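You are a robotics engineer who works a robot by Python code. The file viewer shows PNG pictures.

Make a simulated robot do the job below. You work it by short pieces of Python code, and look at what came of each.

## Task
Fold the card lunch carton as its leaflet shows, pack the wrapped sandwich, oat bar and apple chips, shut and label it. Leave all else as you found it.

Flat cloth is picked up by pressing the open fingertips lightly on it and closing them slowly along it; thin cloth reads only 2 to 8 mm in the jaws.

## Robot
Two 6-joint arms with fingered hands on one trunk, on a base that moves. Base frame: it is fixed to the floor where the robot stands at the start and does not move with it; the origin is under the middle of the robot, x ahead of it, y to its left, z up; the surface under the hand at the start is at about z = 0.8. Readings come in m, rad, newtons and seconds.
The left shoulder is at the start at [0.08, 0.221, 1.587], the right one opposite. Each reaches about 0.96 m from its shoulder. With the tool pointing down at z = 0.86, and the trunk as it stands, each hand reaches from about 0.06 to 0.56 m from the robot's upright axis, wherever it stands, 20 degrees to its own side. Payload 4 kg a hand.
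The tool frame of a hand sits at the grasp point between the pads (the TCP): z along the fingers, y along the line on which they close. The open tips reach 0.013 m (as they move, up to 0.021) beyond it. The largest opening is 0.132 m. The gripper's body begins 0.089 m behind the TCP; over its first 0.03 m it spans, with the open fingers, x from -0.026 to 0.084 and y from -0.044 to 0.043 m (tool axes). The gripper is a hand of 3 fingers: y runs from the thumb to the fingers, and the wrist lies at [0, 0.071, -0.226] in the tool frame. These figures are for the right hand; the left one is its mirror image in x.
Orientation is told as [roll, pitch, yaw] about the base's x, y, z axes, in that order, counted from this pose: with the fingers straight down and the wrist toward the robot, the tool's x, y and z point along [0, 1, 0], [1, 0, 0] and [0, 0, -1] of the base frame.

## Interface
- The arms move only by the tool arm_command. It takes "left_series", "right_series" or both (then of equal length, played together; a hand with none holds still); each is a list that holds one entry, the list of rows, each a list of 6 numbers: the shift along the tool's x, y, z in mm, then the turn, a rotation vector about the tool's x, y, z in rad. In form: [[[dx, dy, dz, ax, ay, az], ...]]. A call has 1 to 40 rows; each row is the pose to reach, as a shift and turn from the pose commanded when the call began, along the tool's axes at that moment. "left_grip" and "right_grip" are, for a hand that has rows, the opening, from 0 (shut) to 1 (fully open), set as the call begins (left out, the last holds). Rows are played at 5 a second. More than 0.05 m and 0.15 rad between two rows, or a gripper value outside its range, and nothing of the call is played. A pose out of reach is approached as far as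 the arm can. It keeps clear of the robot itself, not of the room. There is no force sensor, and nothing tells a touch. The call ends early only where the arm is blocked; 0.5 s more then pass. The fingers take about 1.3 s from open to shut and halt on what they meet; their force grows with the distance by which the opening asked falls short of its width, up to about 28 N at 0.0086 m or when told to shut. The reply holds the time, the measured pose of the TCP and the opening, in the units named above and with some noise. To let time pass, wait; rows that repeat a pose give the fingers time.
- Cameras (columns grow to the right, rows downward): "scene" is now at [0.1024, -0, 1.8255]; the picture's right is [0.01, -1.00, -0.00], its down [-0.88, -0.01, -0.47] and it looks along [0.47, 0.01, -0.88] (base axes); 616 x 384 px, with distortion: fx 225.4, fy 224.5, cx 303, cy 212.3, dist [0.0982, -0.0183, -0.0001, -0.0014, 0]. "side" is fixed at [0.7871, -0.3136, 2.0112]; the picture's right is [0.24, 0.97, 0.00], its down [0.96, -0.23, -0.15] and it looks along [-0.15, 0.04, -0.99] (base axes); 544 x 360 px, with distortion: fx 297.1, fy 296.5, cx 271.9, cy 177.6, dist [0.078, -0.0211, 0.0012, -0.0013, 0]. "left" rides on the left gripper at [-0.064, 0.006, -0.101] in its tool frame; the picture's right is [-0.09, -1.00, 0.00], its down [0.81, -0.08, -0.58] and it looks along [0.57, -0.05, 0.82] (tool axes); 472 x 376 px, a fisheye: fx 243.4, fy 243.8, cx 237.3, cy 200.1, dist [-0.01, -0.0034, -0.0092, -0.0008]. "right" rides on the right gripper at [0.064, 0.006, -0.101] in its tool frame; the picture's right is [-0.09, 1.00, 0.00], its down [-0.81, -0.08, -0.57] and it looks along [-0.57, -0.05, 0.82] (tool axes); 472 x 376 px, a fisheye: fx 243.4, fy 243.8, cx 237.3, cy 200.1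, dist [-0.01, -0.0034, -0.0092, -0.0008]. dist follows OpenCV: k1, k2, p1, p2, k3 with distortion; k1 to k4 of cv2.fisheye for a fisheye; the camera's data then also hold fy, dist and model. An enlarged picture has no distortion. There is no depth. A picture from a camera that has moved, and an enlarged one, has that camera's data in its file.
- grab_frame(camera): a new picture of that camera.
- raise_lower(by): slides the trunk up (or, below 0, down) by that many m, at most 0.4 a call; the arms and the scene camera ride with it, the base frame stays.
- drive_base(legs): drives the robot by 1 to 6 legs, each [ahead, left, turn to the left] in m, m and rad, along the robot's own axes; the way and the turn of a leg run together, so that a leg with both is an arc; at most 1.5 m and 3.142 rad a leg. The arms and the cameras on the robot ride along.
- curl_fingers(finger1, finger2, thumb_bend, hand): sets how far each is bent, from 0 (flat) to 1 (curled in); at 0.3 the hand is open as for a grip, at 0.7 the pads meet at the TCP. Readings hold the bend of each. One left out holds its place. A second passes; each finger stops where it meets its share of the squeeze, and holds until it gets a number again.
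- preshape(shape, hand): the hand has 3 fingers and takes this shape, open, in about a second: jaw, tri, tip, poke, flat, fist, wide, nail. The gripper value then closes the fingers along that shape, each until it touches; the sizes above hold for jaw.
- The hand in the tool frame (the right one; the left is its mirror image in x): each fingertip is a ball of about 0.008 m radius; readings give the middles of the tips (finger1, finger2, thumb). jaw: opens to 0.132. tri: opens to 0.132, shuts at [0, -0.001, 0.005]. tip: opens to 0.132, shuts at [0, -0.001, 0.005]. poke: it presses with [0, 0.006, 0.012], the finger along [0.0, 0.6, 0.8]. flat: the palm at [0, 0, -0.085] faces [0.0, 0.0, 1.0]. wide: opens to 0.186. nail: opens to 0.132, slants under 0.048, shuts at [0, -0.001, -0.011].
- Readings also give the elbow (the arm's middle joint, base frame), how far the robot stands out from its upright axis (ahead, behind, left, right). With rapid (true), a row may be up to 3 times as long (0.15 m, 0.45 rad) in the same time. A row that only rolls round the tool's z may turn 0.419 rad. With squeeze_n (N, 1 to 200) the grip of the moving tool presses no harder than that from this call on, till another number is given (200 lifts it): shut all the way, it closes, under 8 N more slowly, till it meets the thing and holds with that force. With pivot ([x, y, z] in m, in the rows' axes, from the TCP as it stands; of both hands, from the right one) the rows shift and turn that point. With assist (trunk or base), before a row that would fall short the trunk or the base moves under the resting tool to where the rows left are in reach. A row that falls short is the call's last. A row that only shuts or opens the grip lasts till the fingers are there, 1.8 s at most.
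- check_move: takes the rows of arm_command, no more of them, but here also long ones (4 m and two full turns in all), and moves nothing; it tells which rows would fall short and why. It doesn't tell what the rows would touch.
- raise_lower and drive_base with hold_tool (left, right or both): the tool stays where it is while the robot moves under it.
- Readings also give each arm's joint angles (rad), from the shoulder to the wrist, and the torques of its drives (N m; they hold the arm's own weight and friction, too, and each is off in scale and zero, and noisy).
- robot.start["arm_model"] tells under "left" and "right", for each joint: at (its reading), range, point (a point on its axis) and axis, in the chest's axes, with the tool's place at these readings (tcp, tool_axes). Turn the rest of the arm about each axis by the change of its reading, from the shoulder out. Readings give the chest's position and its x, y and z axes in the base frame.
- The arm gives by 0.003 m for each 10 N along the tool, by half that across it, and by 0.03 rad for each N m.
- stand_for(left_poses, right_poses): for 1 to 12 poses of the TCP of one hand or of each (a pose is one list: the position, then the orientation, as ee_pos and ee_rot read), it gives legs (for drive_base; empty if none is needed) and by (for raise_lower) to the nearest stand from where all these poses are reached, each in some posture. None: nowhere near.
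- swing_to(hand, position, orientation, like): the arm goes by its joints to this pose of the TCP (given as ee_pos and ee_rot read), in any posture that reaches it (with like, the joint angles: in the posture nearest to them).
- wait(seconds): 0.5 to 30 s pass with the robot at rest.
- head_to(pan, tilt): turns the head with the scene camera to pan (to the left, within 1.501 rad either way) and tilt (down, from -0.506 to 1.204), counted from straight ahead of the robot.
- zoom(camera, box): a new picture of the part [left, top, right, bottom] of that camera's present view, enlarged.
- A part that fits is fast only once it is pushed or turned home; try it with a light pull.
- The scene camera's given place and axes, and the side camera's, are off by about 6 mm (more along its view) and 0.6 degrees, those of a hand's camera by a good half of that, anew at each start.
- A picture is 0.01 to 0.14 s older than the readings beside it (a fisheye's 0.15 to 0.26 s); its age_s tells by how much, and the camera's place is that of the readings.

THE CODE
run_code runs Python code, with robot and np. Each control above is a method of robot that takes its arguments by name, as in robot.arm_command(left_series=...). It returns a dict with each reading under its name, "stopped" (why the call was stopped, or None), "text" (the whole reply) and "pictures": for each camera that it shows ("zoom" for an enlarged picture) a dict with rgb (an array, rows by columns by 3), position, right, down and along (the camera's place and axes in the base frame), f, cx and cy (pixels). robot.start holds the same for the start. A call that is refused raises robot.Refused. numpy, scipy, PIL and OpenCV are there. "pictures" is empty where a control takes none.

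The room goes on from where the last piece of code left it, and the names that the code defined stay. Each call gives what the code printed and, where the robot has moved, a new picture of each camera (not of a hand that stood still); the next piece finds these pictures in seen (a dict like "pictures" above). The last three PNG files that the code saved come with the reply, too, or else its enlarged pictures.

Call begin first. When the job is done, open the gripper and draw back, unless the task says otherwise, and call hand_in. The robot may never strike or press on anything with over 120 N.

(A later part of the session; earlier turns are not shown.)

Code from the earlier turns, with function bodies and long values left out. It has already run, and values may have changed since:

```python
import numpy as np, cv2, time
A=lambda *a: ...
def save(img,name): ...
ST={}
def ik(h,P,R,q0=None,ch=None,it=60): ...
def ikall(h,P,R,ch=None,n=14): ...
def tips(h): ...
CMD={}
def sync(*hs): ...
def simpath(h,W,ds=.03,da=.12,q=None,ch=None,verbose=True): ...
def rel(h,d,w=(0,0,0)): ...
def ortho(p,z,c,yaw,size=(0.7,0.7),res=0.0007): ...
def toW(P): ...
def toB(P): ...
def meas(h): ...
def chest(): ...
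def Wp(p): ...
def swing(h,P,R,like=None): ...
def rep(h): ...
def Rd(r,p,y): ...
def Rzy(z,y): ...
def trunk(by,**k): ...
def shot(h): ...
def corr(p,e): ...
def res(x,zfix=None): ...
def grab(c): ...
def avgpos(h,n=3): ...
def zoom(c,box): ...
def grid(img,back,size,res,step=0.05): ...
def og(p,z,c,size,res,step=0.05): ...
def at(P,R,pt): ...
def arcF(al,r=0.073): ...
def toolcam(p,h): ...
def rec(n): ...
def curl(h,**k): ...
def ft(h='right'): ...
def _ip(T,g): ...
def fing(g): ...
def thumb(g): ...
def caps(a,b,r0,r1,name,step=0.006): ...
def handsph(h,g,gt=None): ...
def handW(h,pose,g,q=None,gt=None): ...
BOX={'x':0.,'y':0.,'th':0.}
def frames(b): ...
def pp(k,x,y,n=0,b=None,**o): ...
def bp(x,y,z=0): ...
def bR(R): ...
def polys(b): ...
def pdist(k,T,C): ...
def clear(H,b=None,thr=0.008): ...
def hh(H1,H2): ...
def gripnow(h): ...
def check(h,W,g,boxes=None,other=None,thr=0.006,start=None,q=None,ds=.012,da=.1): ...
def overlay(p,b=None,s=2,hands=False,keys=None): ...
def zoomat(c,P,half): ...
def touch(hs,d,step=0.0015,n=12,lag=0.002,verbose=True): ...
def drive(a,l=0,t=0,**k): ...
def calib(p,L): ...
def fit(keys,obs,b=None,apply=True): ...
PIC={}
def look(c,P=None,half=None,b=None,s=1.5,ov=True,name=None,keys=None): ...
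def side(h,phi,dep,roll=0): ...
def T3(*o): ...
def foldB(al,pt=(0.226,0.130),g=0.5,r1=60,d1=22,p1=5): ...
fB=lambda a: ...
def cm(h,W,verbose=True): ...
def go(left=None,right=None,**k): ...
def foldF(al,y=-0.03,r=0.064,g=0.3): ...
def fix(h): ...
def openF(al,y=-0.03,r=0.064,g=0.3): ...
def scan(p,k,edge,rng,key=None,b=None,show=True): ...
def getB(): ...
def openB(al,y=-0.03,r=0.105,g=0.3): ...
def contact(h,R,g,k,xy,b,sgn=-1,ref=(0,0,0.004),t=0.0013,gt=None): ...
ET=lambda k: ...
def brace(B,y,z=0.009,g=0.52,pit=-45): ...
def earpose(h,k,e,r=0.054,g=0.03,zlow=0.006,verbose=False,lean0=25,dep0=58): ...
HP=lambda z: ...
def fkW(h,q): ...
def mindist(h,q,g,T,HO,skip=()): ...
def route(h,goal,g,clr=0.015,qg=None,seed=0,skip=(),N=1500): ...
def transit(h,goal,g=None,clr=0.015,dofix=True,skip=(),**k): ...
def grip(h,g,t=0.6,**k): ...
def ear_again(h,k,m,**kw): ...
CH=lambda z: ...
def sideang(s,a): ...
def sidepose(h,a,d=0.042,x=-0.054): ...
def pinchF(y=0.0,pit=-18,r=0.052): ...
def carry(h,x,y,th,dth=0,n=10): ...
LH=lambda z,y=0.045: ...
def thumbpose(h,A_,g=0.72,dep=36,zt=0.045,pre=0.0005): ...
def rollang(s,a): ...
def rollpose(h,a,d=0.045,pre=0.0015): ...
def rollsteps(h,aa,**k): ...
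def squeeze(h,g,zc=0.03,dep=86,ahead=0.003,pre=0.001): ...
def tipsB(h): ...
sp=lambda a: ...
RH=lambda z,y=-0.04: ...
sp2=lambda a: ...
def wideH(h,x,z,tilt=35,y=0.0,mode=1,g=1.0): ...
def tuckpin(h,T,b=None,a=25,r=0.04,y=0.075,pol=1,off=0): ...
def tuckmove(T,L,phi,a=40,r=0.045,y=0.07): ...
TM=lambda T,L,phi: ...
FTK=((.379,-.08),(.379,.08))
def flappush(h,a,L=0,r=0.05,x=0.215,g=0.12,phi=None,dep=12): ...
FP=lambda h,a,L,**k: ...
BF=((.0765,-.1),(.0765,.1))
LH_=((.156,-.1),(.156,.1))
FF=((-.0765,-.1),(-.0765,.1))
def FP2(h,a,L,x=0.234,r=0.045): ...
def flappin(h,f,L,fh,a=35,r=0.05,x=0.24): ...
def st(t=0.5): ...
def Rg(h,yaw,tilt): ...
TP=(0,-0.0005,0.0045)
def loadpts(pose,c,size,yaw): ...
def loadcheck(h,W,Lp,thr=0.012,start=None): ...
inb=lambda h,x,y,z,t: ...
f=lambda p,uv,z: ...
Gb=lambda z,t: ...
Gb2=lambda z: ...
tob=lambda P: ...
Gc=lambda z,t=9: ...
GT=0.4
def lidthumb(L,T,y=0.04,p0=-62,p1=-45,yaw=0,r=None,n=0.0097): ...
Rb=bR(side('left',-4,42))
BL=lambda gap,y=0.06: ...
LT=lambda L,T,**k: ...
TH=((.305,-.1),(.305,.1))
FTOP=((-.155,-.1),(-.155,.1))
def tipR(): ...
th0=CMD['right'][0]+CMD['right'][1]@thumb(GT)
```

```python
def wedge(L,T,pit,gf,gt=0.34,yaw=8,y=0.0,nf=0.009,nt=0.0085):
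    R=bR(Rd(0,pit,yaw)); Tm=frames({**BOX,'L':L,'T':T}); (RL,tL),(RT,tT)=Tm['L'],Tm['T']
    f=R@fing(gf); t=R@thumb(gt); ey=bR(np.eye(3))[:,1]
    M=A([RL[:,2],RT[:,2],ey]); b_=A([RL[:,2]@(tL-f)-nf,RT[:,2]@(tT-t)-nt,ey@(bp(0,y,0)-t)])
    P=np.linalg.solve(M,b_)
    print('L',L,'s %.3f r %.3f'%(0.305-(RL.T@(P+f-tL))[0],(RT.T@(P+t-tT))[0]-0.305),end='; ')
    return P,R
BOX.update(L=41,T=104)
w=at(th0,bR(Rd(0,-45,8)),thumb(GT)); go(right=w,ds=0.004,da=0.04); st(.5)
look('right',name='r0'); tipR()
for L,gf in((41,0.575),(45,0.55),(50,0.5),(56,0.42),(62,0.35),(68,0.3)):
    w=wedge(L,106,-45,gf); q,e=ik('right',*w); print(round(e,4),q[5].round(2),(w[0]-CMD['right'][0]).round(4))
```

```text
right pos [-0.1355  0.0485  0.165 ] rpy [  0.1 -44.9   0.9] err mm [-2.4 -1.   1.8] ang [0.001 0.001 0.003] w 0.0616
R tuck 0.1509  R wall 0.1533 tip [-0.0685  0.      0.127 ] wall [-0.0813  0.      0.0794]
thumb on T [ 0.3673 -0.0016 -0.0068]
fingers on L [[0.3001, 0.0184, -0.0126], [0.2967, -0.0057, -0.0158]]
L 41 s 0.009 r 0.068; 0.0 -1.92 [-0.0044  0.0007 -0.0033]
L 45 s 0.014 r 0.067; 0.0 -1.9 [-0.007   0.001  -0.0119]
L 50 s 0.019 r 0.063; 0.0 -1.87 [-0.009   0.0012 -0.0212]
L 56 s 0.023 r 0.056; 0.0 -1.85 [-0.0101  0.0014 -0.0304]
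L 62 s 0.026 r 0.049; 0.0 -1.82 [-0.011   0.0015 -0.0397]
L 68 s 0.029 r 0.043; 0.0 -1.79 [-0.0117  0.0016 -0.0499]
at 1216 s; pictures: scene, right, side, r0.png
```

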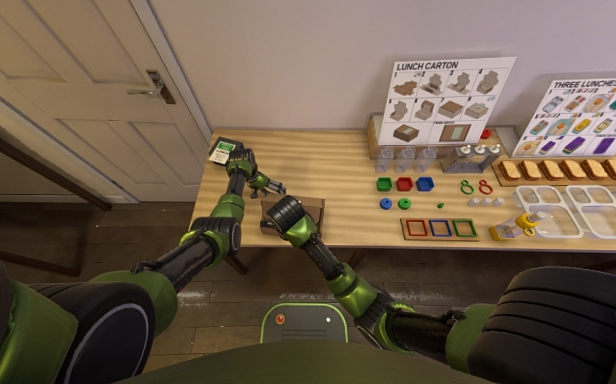

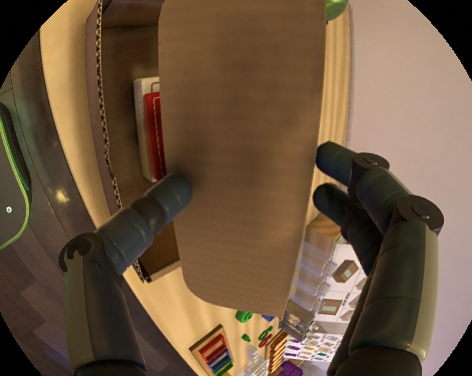

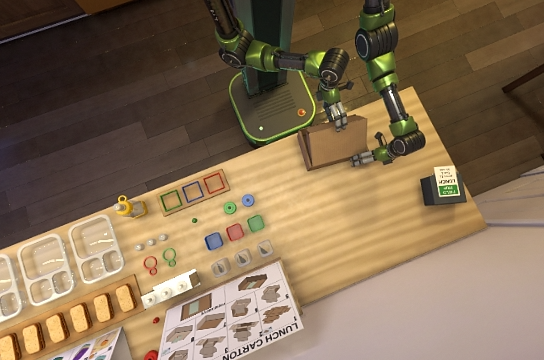

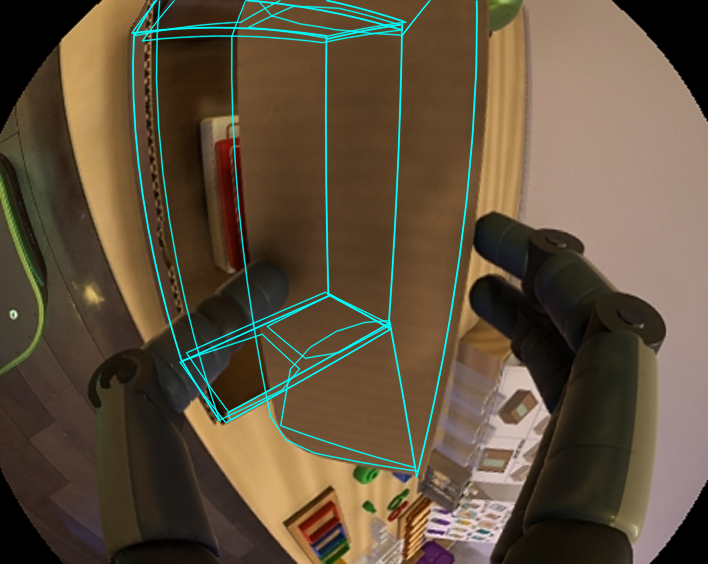

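```python
bend=lambda g:0.7-0.4*g
def stepw(L,T,gf,pit=-45,**k):
    curl('right',finger1=bend(gf),finger2=bend(gf))
    go(right=wedge(L,T,pit,gf,**k),ds=0.003,da=0.04,quiet=True); st(.5); BOX.update(L=L,T=T)
stepw(44,105,0.5); stepw(49,105,0.43); stepw(54,106,0.38); print(); rep('right'); tipR()
look('right',name='r1',s=2); look('side',bp(0.0,0.0,0.1),35,name='s1')
```

```text
{'finger1': 0.49999999999999994, 'finger2': 0.49999999999999994} [[0.0123, 0.0374, 0.0067], [-0.0124, 0.0419, 0.0046], [0.0004, -0.0319, 0.0025]] [0.52, 0.5, 0.55] None
L 44 s 0.010 r 0.063; {'finger1': 0.5279999999999999, 'finger2': 0.5279999999999999} [[0.0124, 0.0382, 0.0051], [-0.0121, 0.0371, 0.0049], [0.0, -0.0312, 0.0029]] [0.51, 0.52, 0.55] None
L 49 s 0.015 r 0.058; {'finger1': 0.5479999999999999, 'finger2': 0.5479999999999999} [[0.0121, 0.0298, 0.005], [-0.0119, 0.0343, 0.0056], [-0.0002, -0.0318, 0.0028]] [0.57, 0.54, 0.55] None
L 54 s 0.020 r 0.054; 
right pos [-0.1443  0.0493  0.1416] rpy [  0.2 -45.1   0.7] err mm [-2.7 -1.3  1.5] ang [ 0.002 -0.002  0.002] w 0.0466
R tuck 0.1484  R wall 0.1533 tip [-0.0729 -0.      0.093 ] wall [-0.0813  0.      0.0794]
thumb on T [ 0.3577 -0.002  -0.0125]
fingers on L [[0.2917, 0.0163, -0.003], [0.2861, -0.0068, -0.0108]]
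at 1224 s; pictures: scene, right, side, r1.png, s1.png
```

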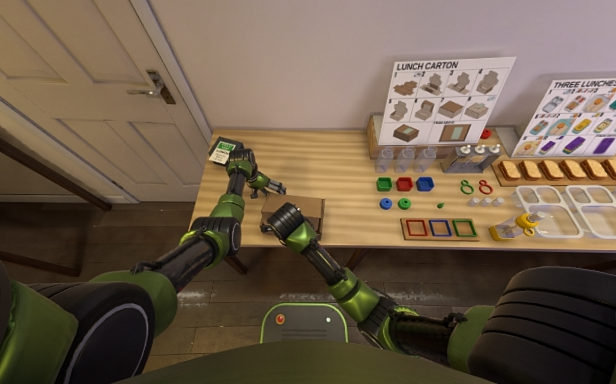

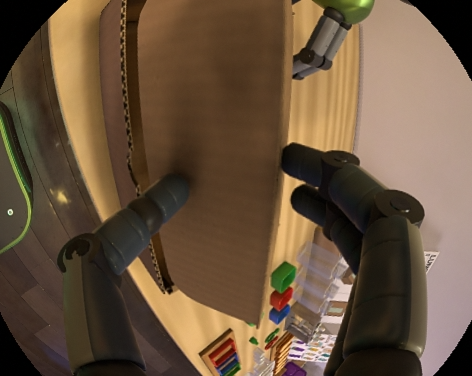

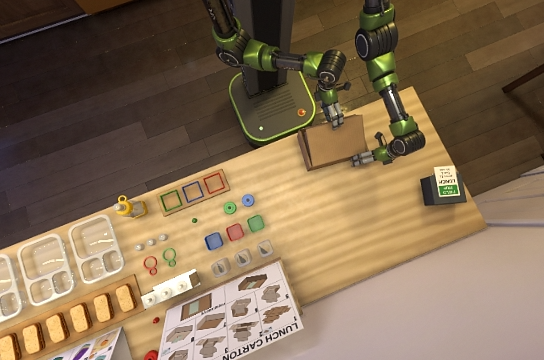

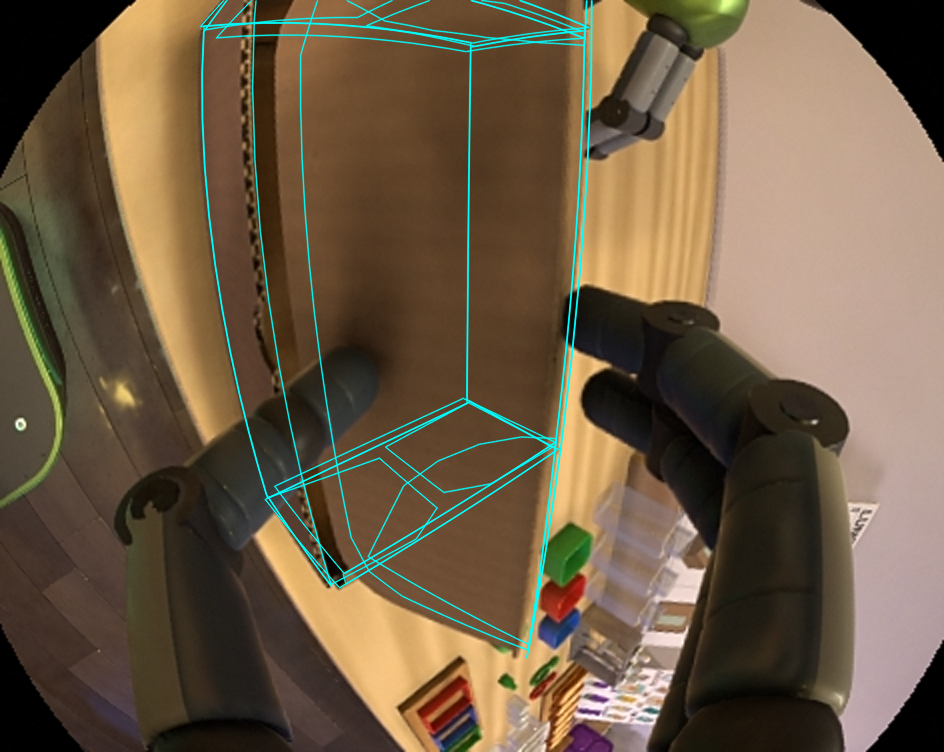

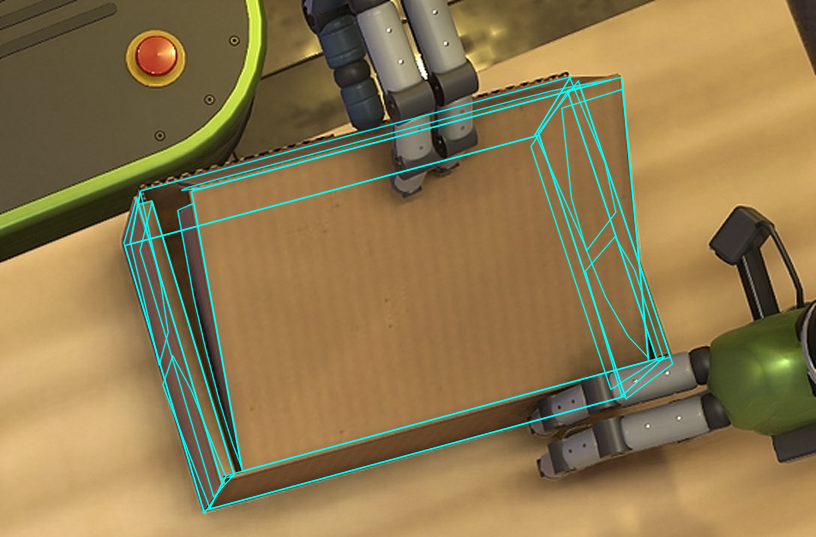

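```python
fit(['x','L','T','F','B'],[(PIC['r1'],2,'L',TH,(566,200)),(PIC['r1'],2,'L',TH,(538,500)),(PIC['r1'],2,'T',FTK,(280,200)),(PIC['r1'],2,'T',FTK,(325,500)),(PIC['r1'],2,'F',FTOP,(249,200)),(PIC['r1'],2,'F',FTOP,(305,520)),(PIC['r1'],2,'base',FF,(204,200)),
  (PIC['s1'],1.5,'L',(.305,-.1075),(192,191)),(PIC['s1'],1.5,'L',(.305,.1075),(621,77)),(PIC['s1'],1.5,'B',LH_,(400,428)),(PIC['s1'],1.5,'base',BF,(400,461)),(PIC['s1'],1.5,'F',FTOP,(250,157))])
tipR()
```

```text
{'x': -0.0862, 'L': 55.5336, 'T': 100.3635, 'F': 84.2288, 'B': 92.0369} res [ 0.3  0.5  0.  -0.  -0.1  0.3  1.9 -0.7 -0.8 -0.  -0.7 -0.9 -0.2  0.7 -1.6 -0.2]
R tuck 0.1554  R wall 0.1566 tip [-0.0799 -0.      0.0918] wall [-0.0844  0.      0.0791]
thumb on T [ 0.3552 -0.0021 -0.0086]
fingers on L [[0.2922, 0.0163, -0.006], [0.2864, -0.0069, -0.0137]]
at 1224 s; pictures: none, as the robot has not moved
```

```python
go(right=wedge(55,111,-45,0.38),ds=0.002,quiet=True); st(.5)
stepw(59,111,0.33); look('right',ov=False,name='r0')
stepw(64,110,0.28); print(); rep('right'); tipR()
look('right',name='r1',s=2); look('side',bp(0.0,0.0,0.1),35,ov=False,name='s1')
```

```text
L 55 s 0.026 r 0.054; {'finger1': 0.568, 'finger2': 0.568} [[0.011, 0.0309, 0.0055], [-0.0116, 0.0313, 0.0055], [-0.0002, -0.0318, 0.0028]] [0.56, 0.56, 0.55] None
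L 59 s 0.027 r 0.050; {'finger1': 0.588, 'finger2': 0.588} [[0.0118, 0.0262, 0.0061], [-0.0122, 0.028, 0.0049], [0.0, -0.0332, 0.0034]] [0.59, 0.58, 0.55] None
L 64 s 0.029 r 0.044; 
right pos [-0.1417  0.0506  0.1244] rpy [  0.2 -44.9   0.8] err mm [-1.5  0.1  2. ] ang [0.003 0.001 0.003] w 0.0444
R tuck 0.1434  R wall 0.1566 tip [-0.0676 -0.      0.0671] wall [-0.0844  0.      0.0791]
thumb on T [ 0.3483 -0.0004 -0.0118]
fingers on L [[0.2799, 0.0178, -0.0077], [0.2766, -0.0062, -0.0123]]
at 1230 s; pictures: scene, right, side, r0.png, r1.png, s1.png
```

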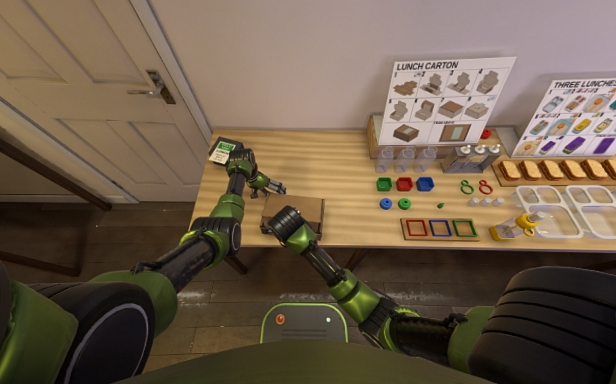

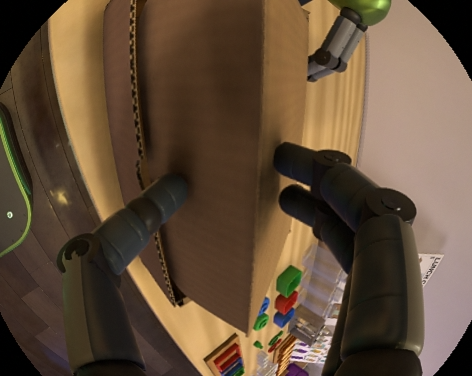

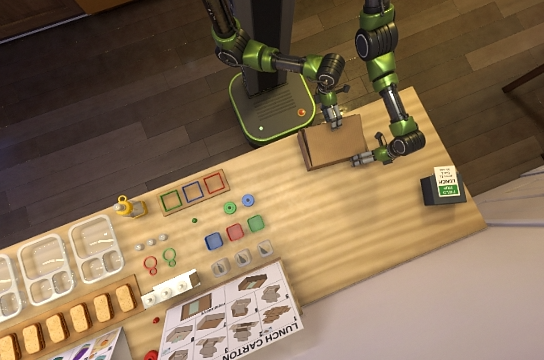

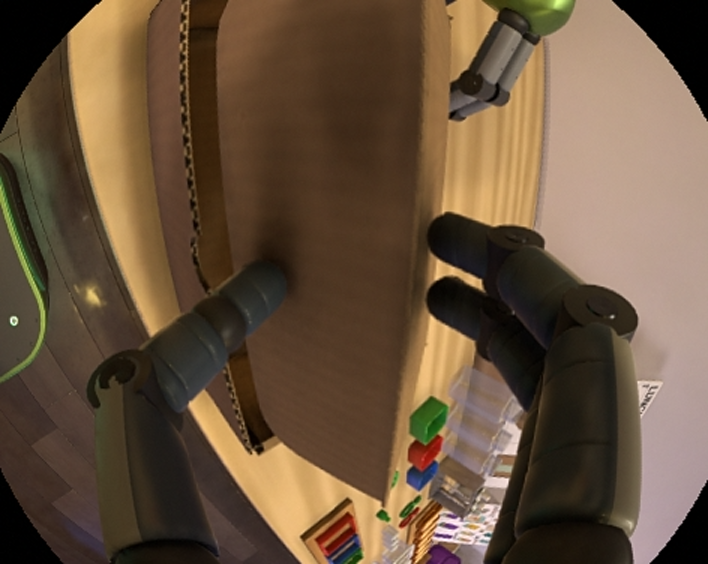

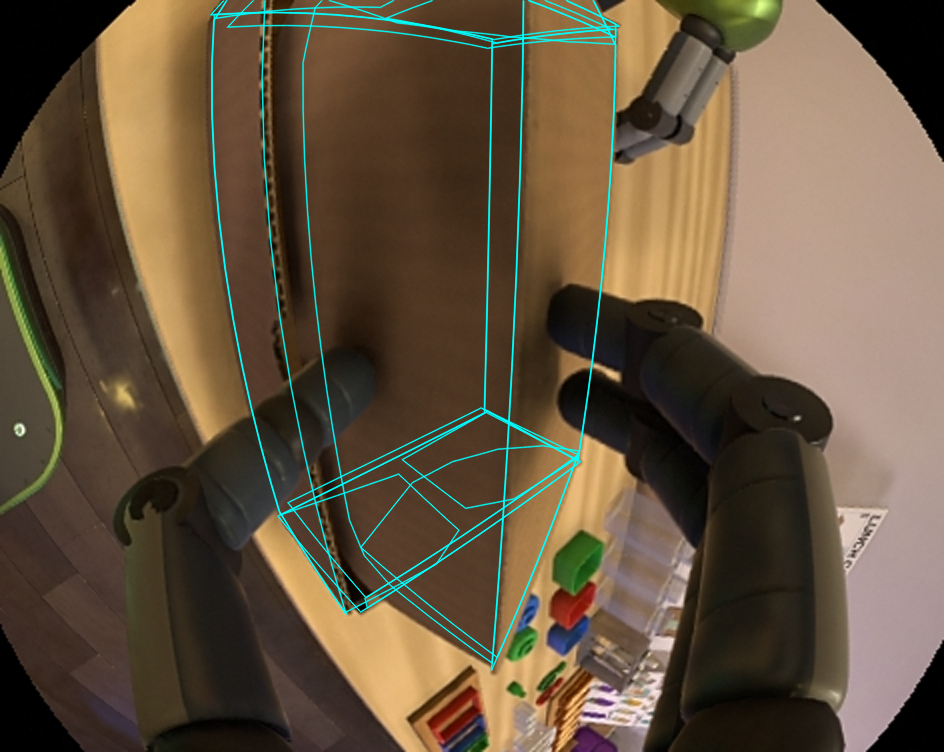

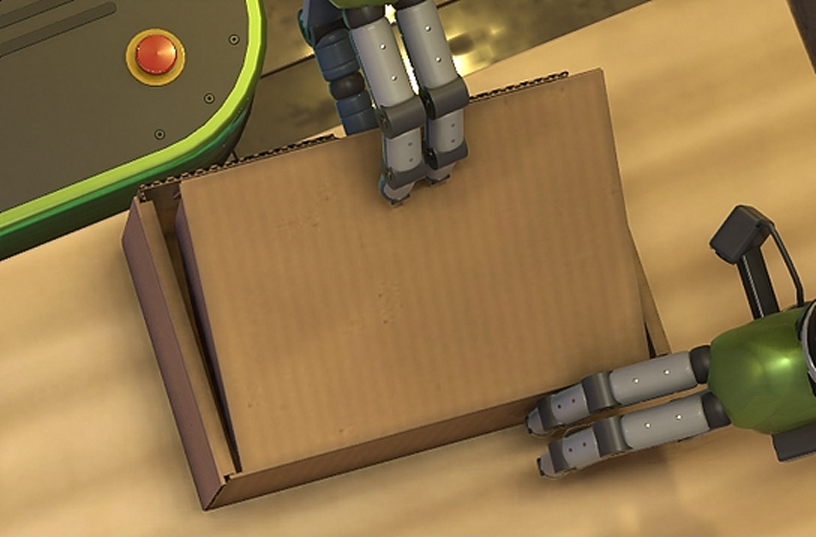

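```python
go(right=wedge(67,108,-45,0.28),ds=0.003,quiet=True); st(.5)
curl('right',thumb_bend=0.42)
def lidpress(L,pit,s=0.029,n=0.009,yaw=4):
    return at(pp('L',0.305-s,0.005,-n,L=L),bR(Rd(0,pit,yaw)),fing(0.28))
S=[(70,-43),(76,-39),(82,-35),(86,-33)]
W=[lidpress(*s) for s in S]
for s,w in zip(S,W): print(s,ik('right',*w)[0].round(2),{k:round(v*1000) for k,v in clear(handW('right',w,0.28,gt=0.7),{**BOX,'L':s[0],'T':95},0.012).items()})
go(right=W,ds=0.004,da=0.04); st(.6); BOX.update(L=86,T=88)
look('right',name='r1',s=2); look('left',ov=False,name='l1'); look('side',bp(0.0,0.0,0.08),35,ov=False,name='s1')
```

```text
L 67 s 0.029 r 0.043; {'thumb_bend': 0.42} [[0.0118, 0.0278, 0.0046], [-0.0122, 0.028, 0.0049], [-0.0001, -0.0563, 0.0039]] [0.58, 0.58, 0.42] None
(70, -43) [-0.81  0.03  0.    1.83 -0.04 -1.82  0.85] {'ttip-F': 5, 'ftip-L': 0, 'ttip-T': 8}
(76, -39) [-0.79  0.05  0.    1.8   0.01 -1.86  0.84] {'ftip-L': 0}
(82, -35) [-0.77  0.07  0.    1.76  0.07 -1.89  0.84] {'ftip-L': 0}
(86, -33) [-0.76  0.08  0.    1.73  0.09 -1.89  0.83] {'ftip-L': 0}
right pos [-0.1567  0.0514  0.0847] rpy [  0.2 -33.   -3.2] err mm [-0.7 -1.7  1.4] ang [ 0.003 -0.     0.003] w 0.0722
at 1236 s; pictures: scene, right, side, r1.png, l1.png, s1.png
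```

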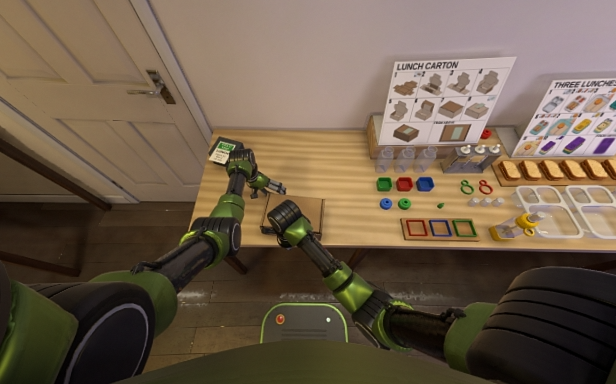

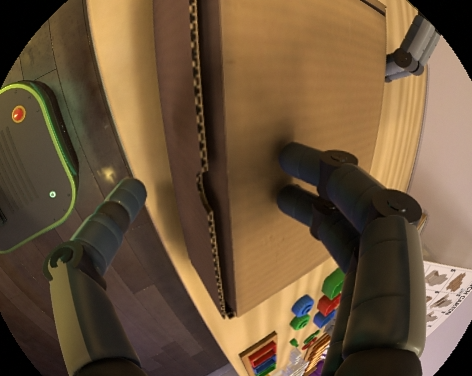

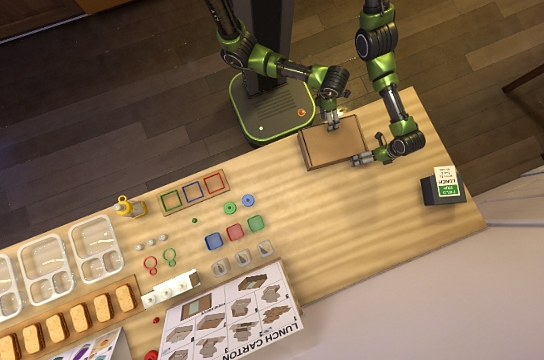

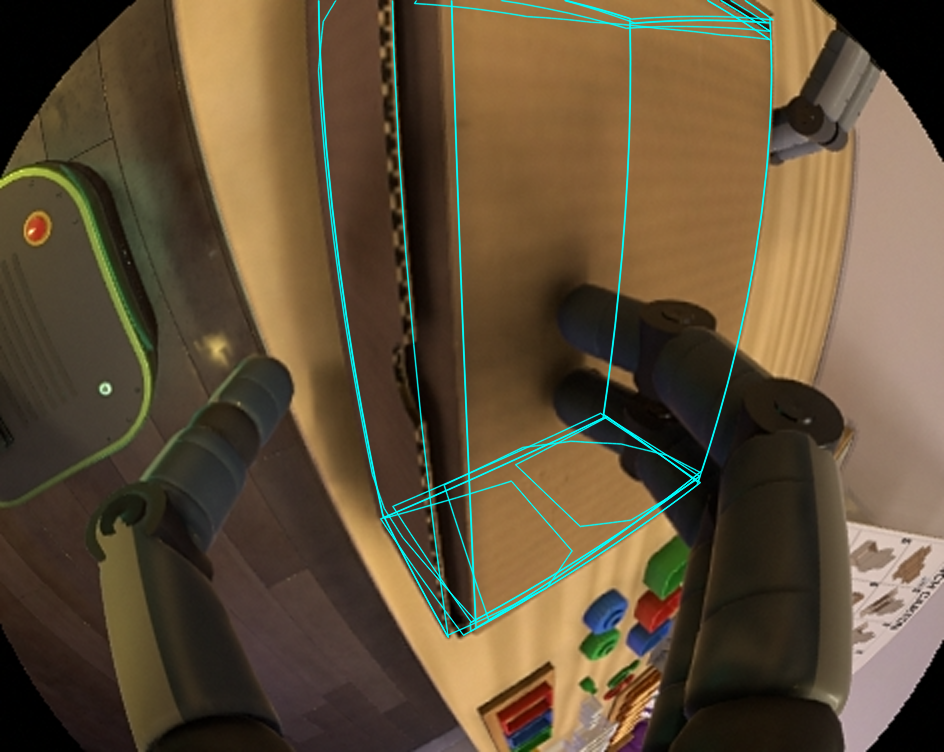

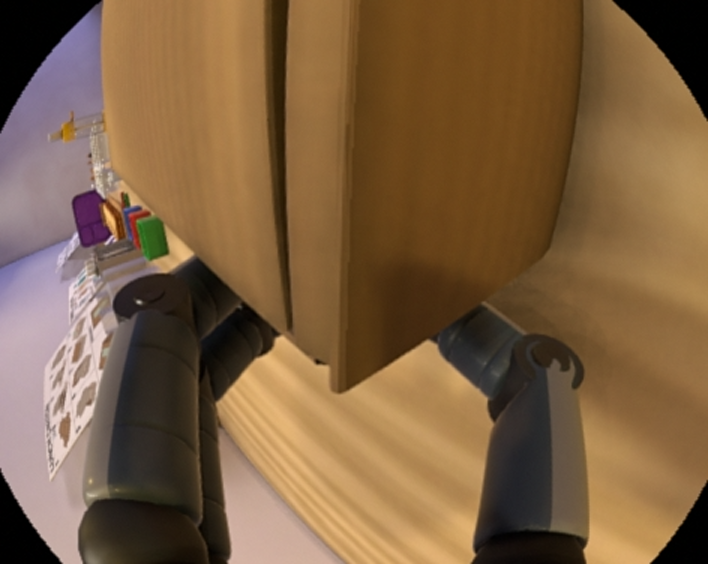

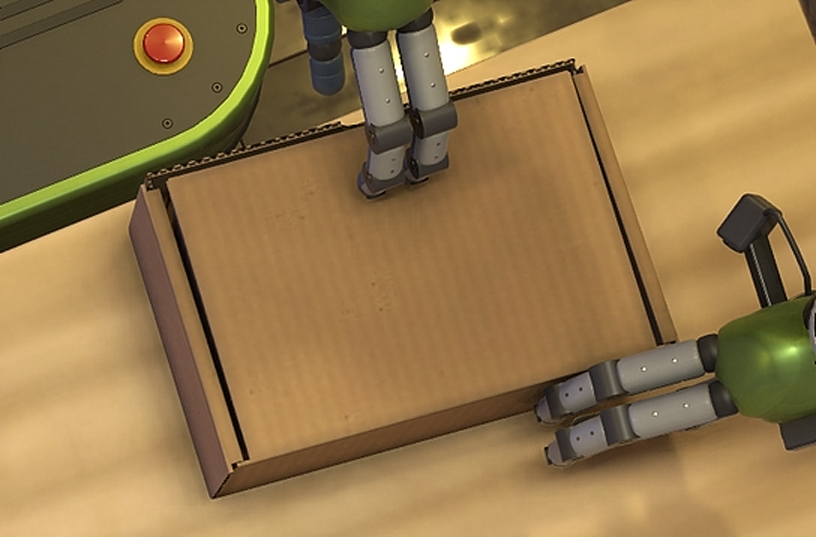

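```python
for L in(88,89.5,91):
    go(right=lidpress(L,-32),ds=0.002,quiet=True); st(.6); rep('right'); print('   fingers',tipsB('right')[:2],ST['right_fingertips'][:2])
st(2)
look('left',ov=False,name='l0')
go(right=rel('right',(0,0,0.012)),ds=0.002,quiet=True); st(.5)
go(right=rel('right',(-0.005,0,0.03)),ds=0.005,quiet=True); st(2); BOX.update(L=88)
look('right',name='r1',s=2); look('left',ov=False,name='l1')
```

```text
right pos [-0.1588  0.0512  0.0817] rpy [  0.1 -31.9  -3. ] err mm [-2.2 -2.   2.1] ang [0.001 0.001 0.005] w 0.0693
   fingers [[-0.0477, 0.015, 0.0922], [-0.0453, -0.009, 0.0916]] [[0.0121, 0.0281, 0.0051], [-0.0121, 0.0283, 0.0059]]
right pos [-0.1587  0.0512  0.0772] rpy [  0.1 -31.8  -3. ] err mm [-1.9 -2.   0.8] ang [0.001 0.003 0.005] w 0.0693
   fingers [[-0.0476, 0.0152, 0.0865], [-0.0461, -0.0089, 0.0883]] [[0.0123, 0.0275, 0.0061], [-0.0119, 0.0281, 0.0044]]
right pos [-0.1594  0.0516  0.0754] rpy [  0.1 -31.9  -2.9] err mm [-2.5 -1.6  2.1] ang [0.001 0.001 0.007] w 0.0693
   fingers [[-0.0486, 0.0153, 0.0866], [-0.0472, -0.0089, 0.0847]] [[0.012, 0.0283, 0.0044], [-0.0122, 0.0269, 0.0058]]
at 1249 s; pictures: scene, right, side, l0.png, r1.png, l1.png
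```

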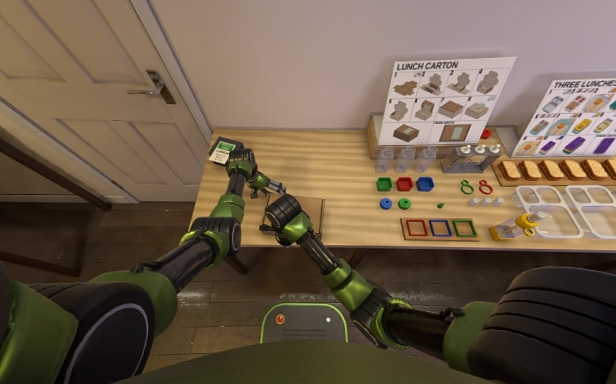

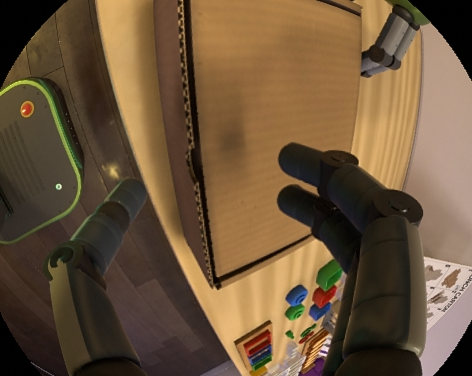

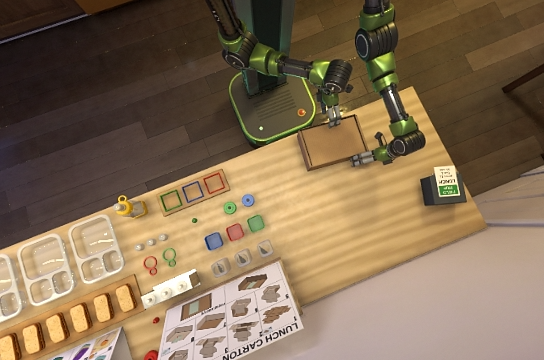

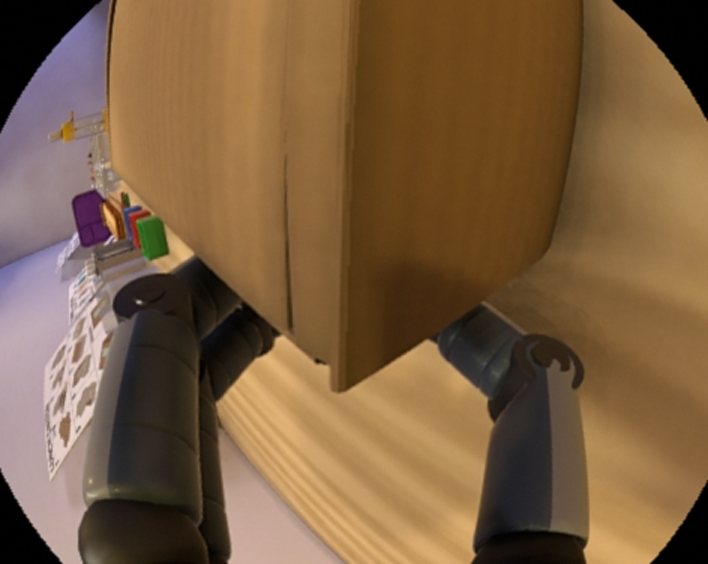

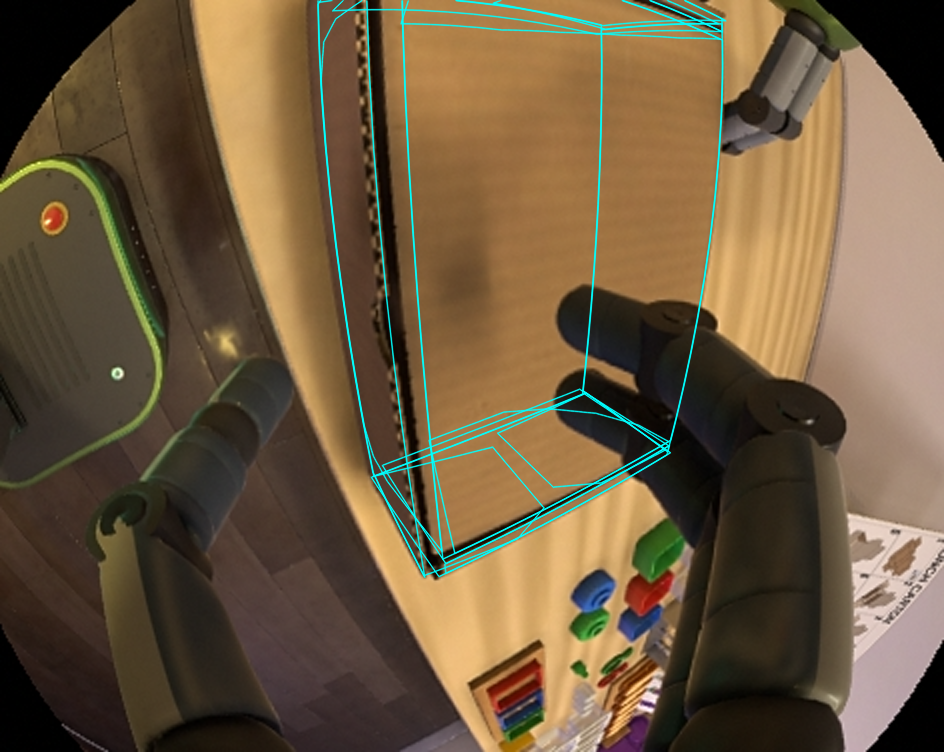

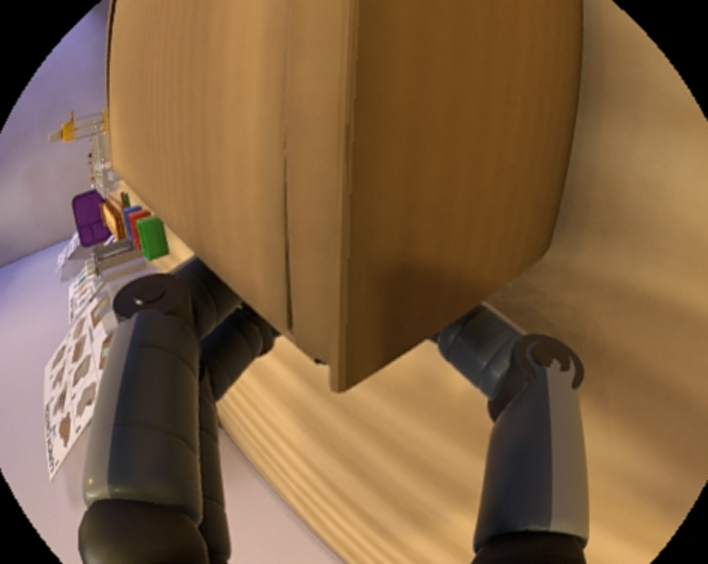

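```python
BOX.update(L=90,T=88)
tw=lambda x,z=0.06,y=0.035:at(bp(x,y,z),bR(Rd(0,-48,8)),thumb(0.71))
W=[tw(-0.115,0.09),tw(-0.105),tw(-0.094)]
check('right',W+[tw(-0.081)],0.5,thr=0.012)
go(right=W,ds=0.012); fix('right')
for x in(-0.087,-0.083,-0.080):
    go(right=tw(x),ds=0.002,quiet=True); st(.5); rep('right'); print('  ',tipsB('right')[2],ST['right_fingertips'][2])
look('side',bp(0.0,0.0,0.08),35,ov=False,name='s0')
st(1); go(right=[tw(-0.095),tw(-0.115,0.08)],ds=0.005); st(1.5)
look('side',bp(0.0,0.0,0.08),35,ov=False,name='s1'); look('right',name='r1')
```

```text
right ikerr 0.0000 margin 0.05 jump 0.06 q [-0.86  0.08  0.    1.72 -0.1  -1.71  0.82] hands 19 wrist/forearm {'ttip-F': '-9@3', 'ttip-T': '-9@3', 'ttip-L': '-6@3', 'tmid-F': '4@3'}
right pos [-0.1418  0.0863  0.1067] rpy [  0.2 -47.7   0.6] err mm [-1.2 -1.7  2.5] ang [ 0.002  0.005 -0.   ] w 0.0693
right pos [-0.1405  0.0883  0.103 ] rpy [  0.1 -48.2   0.7] err mm [ 0.1  0.3 -1.2] ang [ 0.001 -0.004  0.   ] w 0.0693
right pos [-0.1336  0.0881  0.1037] rpy [  0.1 -48.1   0.7] err mm [ 0.1  1.  -0.5] ang [ 0.001 -0.001 -0.001] w 0.0695
   [-0.0881, 0.0364, 0.0602] [0.0005, -0.056, 0.0027]
right pos [-0.131   0.0866  0.1034] rpy [  0.1 -47.9   0.9] err mm [-1.3 -0.  -0.8] ang [0.001 0.002 0.003] w 0.0693
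   [-0.0834, 0.0346, 0.0604] [-0.0003, -0.0544, 0.004]
right pos [-0.1287  0.0857  0.1021] rpy [  0.  -47.8   0.9] err mm [-1.9 -0.5 -2.1] ang [-0.     0.004  0.002] w 0.0682
   [-0.0832, 0.0334, 0.0621] [-0.0006, -0.0537, 0.0003]
right pos [-0.1618  0.0908  0.1233] rpy [  0.1 -48.2   0.7] err mm [-0.3  0.1 -0.9] ang [ 0.001 -0.004  0.   ] w 0.06
at 1263 s; pictures: scene, right, side, s0.png, s1.png, r1.png
```

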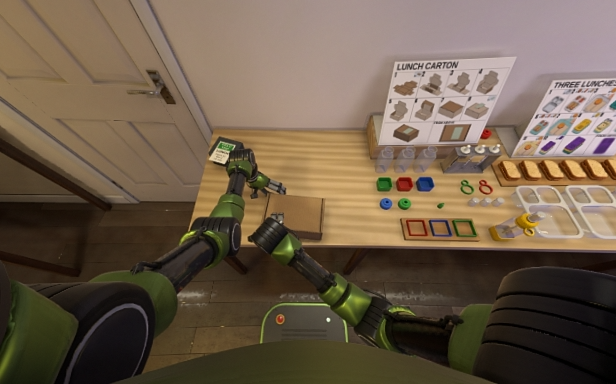

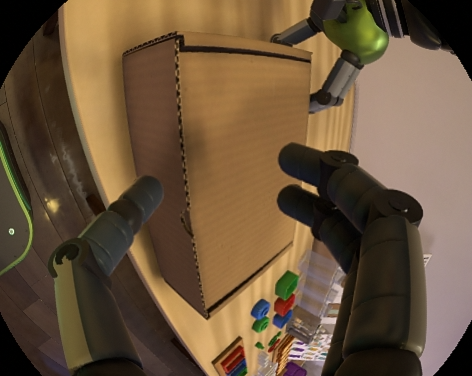

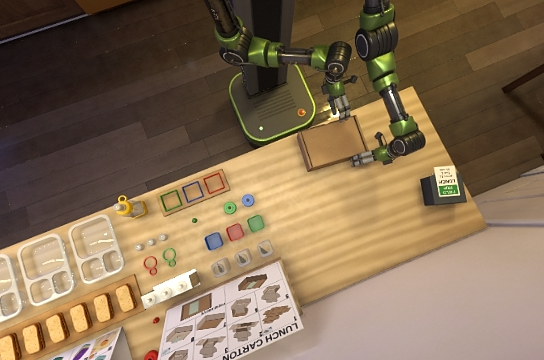

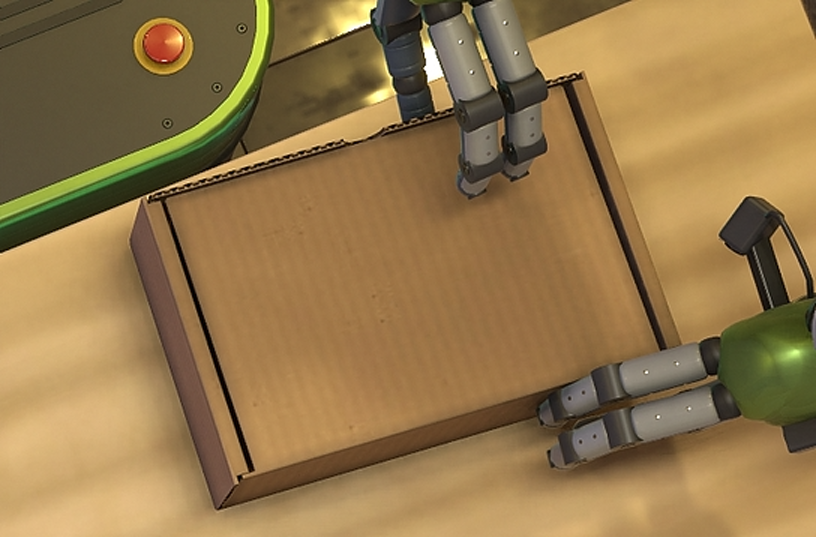

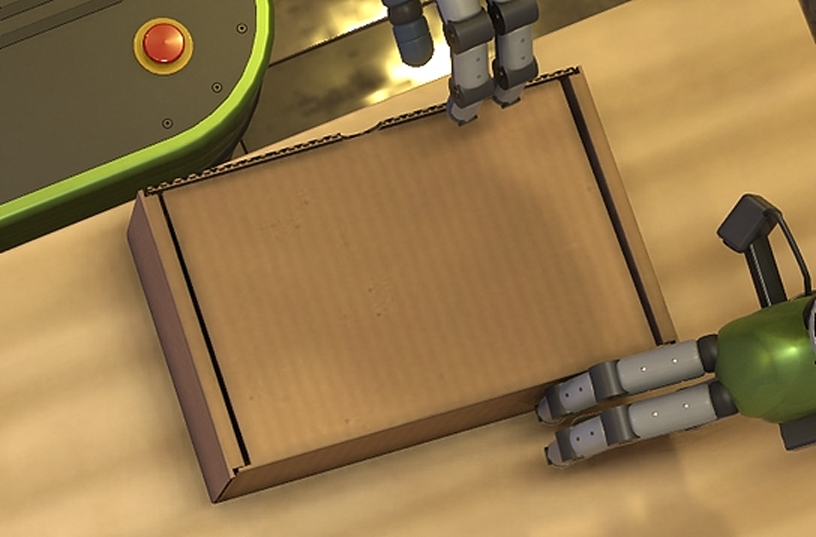

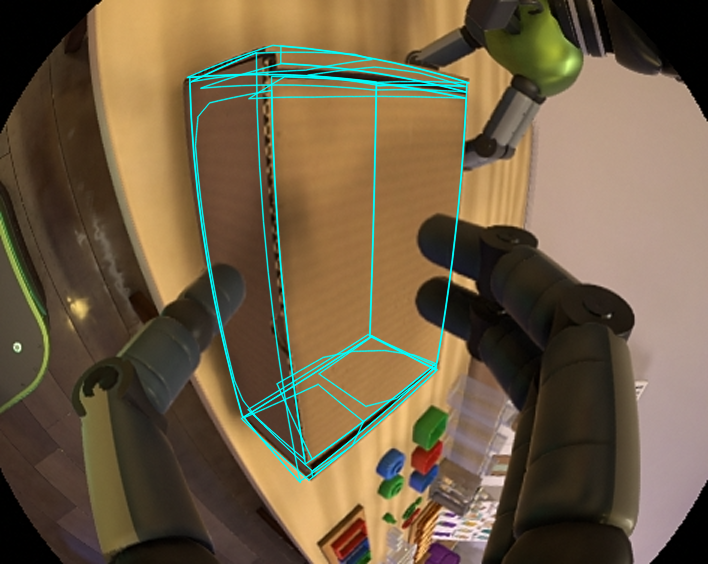

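```python
BOX.update(F=90,x=-0.0875)
go(right=[rel('right',(-0.01,-0.03,0.04)),at(bp(-0.08,-0.2,0.17),bR(Rd(0,-60,25)),(0,0,0))]); grip('right',0.6)
W=[BL(0.012),BL(0.016,0.14),(BL(0.016,0.17)[0]+A(0,0,0.06),Rb)]
check('left',W,0.12,thr=0.012); go(left=W,ds=0.015)
V=at(A(0.05,0.37,0.14),Rg('left',-8,50),TP)
transit('left',V,0.12,clr=0.025); grip('left',0.8,0.8)
look('left',ov=False,name='a',s=2); look('side',A(0.22,0.39,0.08),28,ov=False,name='s1')
```

```text
right pos [-0.1913 -0.1457  0.171 ] rpy [ -0.7 -60.3  18.4] err mm [0.7 1.6 1. ] ang [-0.005 -0.007 -0.   ] w 0.06
left ikerr 0.0000 margin 0.46 jump 0.09 q [ 0.19  0.67  0.    0.81  0.13 -1.53 -1.96] hands 273 forearm/cam {'fmid-B': '7@0', 'ftip-B': '7@0', 'fmid-L': '8@0', 'ttip-table': '10@0'}
left pos [0.0492 0.2094 0.0937] rpy [   0.2  -47.9 -101.4] err mm [-0.4  0.8  0.2] ang [ 0.001 -0.002 -0.001] w 0.0166
left pos [0.0458 0.3702 0.1429] rpy [-49.8   0.2  82. ] err mm [-0.9 -0.8  0. ] ang [-0.003  0.004  0.001] w 0.0166
  q [ 0.57  0.23  0.    1.47  1.06 -1.6   0.63] 27 rows
at 1280 s; pictures: scene, right, left, side, a.png, s1.png
```

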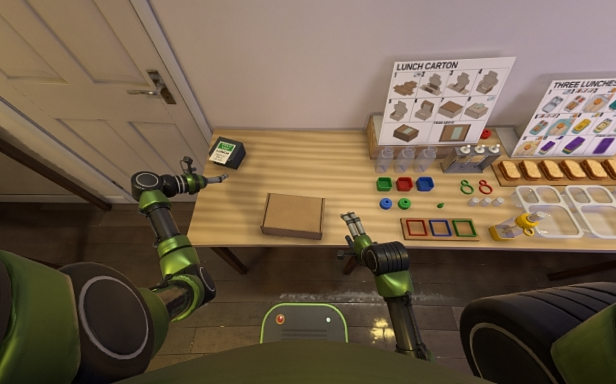

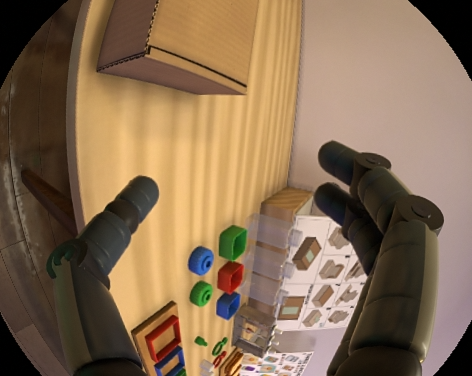

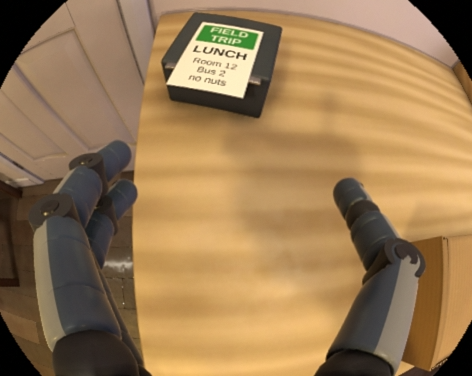

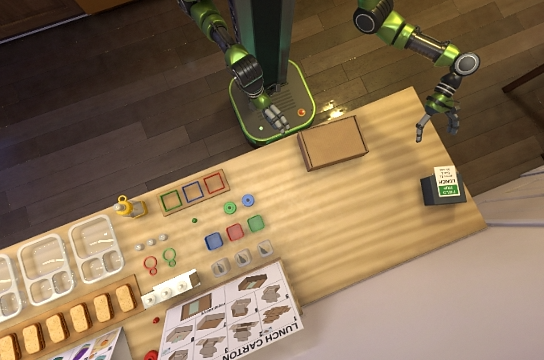

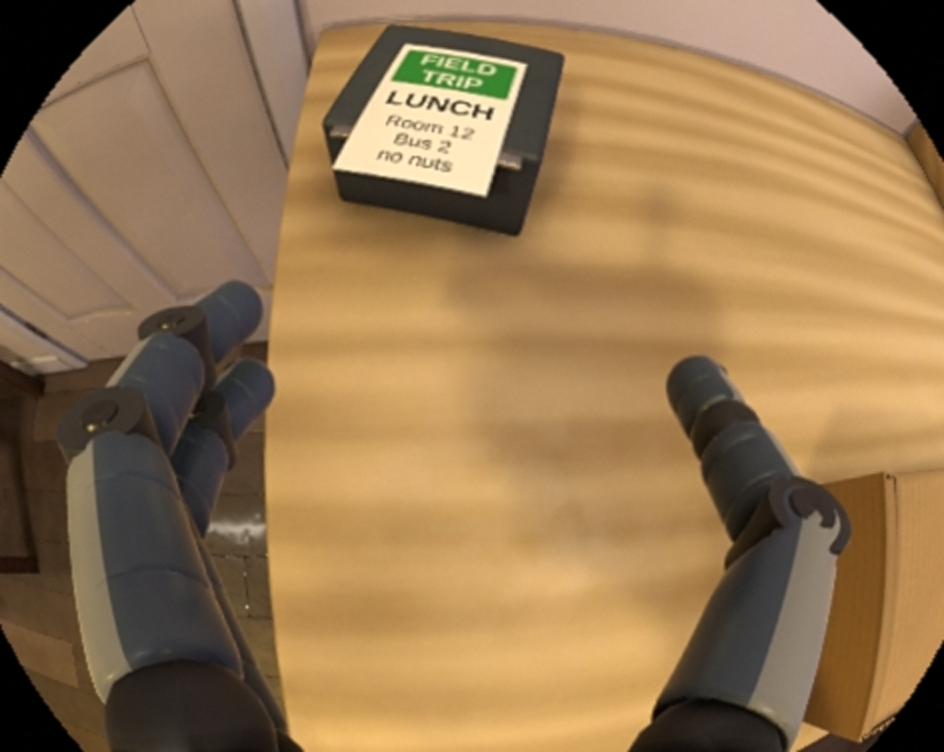

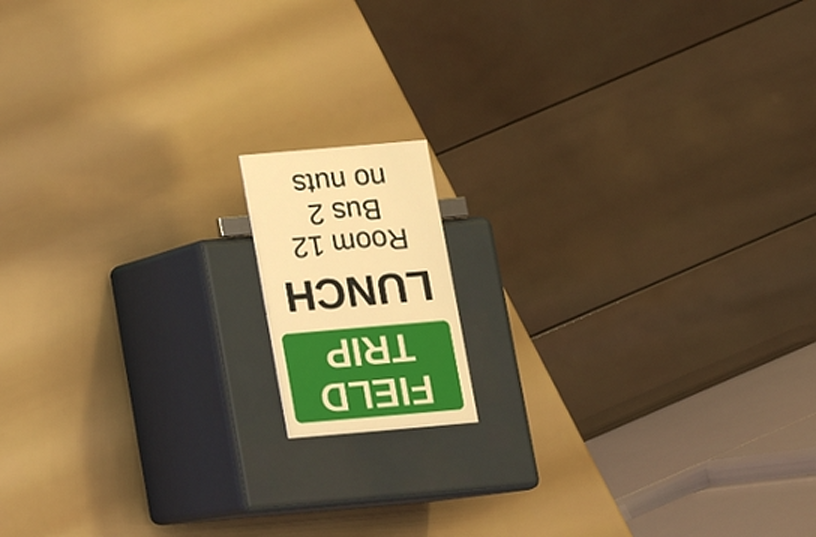

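```python
V2=at(A(0.10,0.33,0.06),side('left',90+5,12),(0,0,0))
print([q.round(2) for q in ikall('left',*V2)])
V2=at(A(0.07,0.35,0.075),side('left',85,20),(0,0,0))
grip('left',0.4); check('left',V2,0.4,thr=0.02)
go(left=V2); st(.8)
look('left',ov=False,name='b',s=2)
```

```text
[array([ 0.23,  0.14,  0.  ,  1.26,  0.12, -0.75, -0.2 ])]
left ikerr 0.0000 margin 0.42 jump 0.08 q [ 0.36  0.12  0.    1.41  0.25 -1.06 -0.51] hands 308 forearm/cam {}
left pos [0.069  0.3476 0.0738] rpy [  0.3 -70.1  -5.3] err mm [-1.  -2.4 -1.2] ang [ 0.002 -0.001 -0.001] w 0.0515
at 1286 s; pictures: scene, left, side, b.png
```

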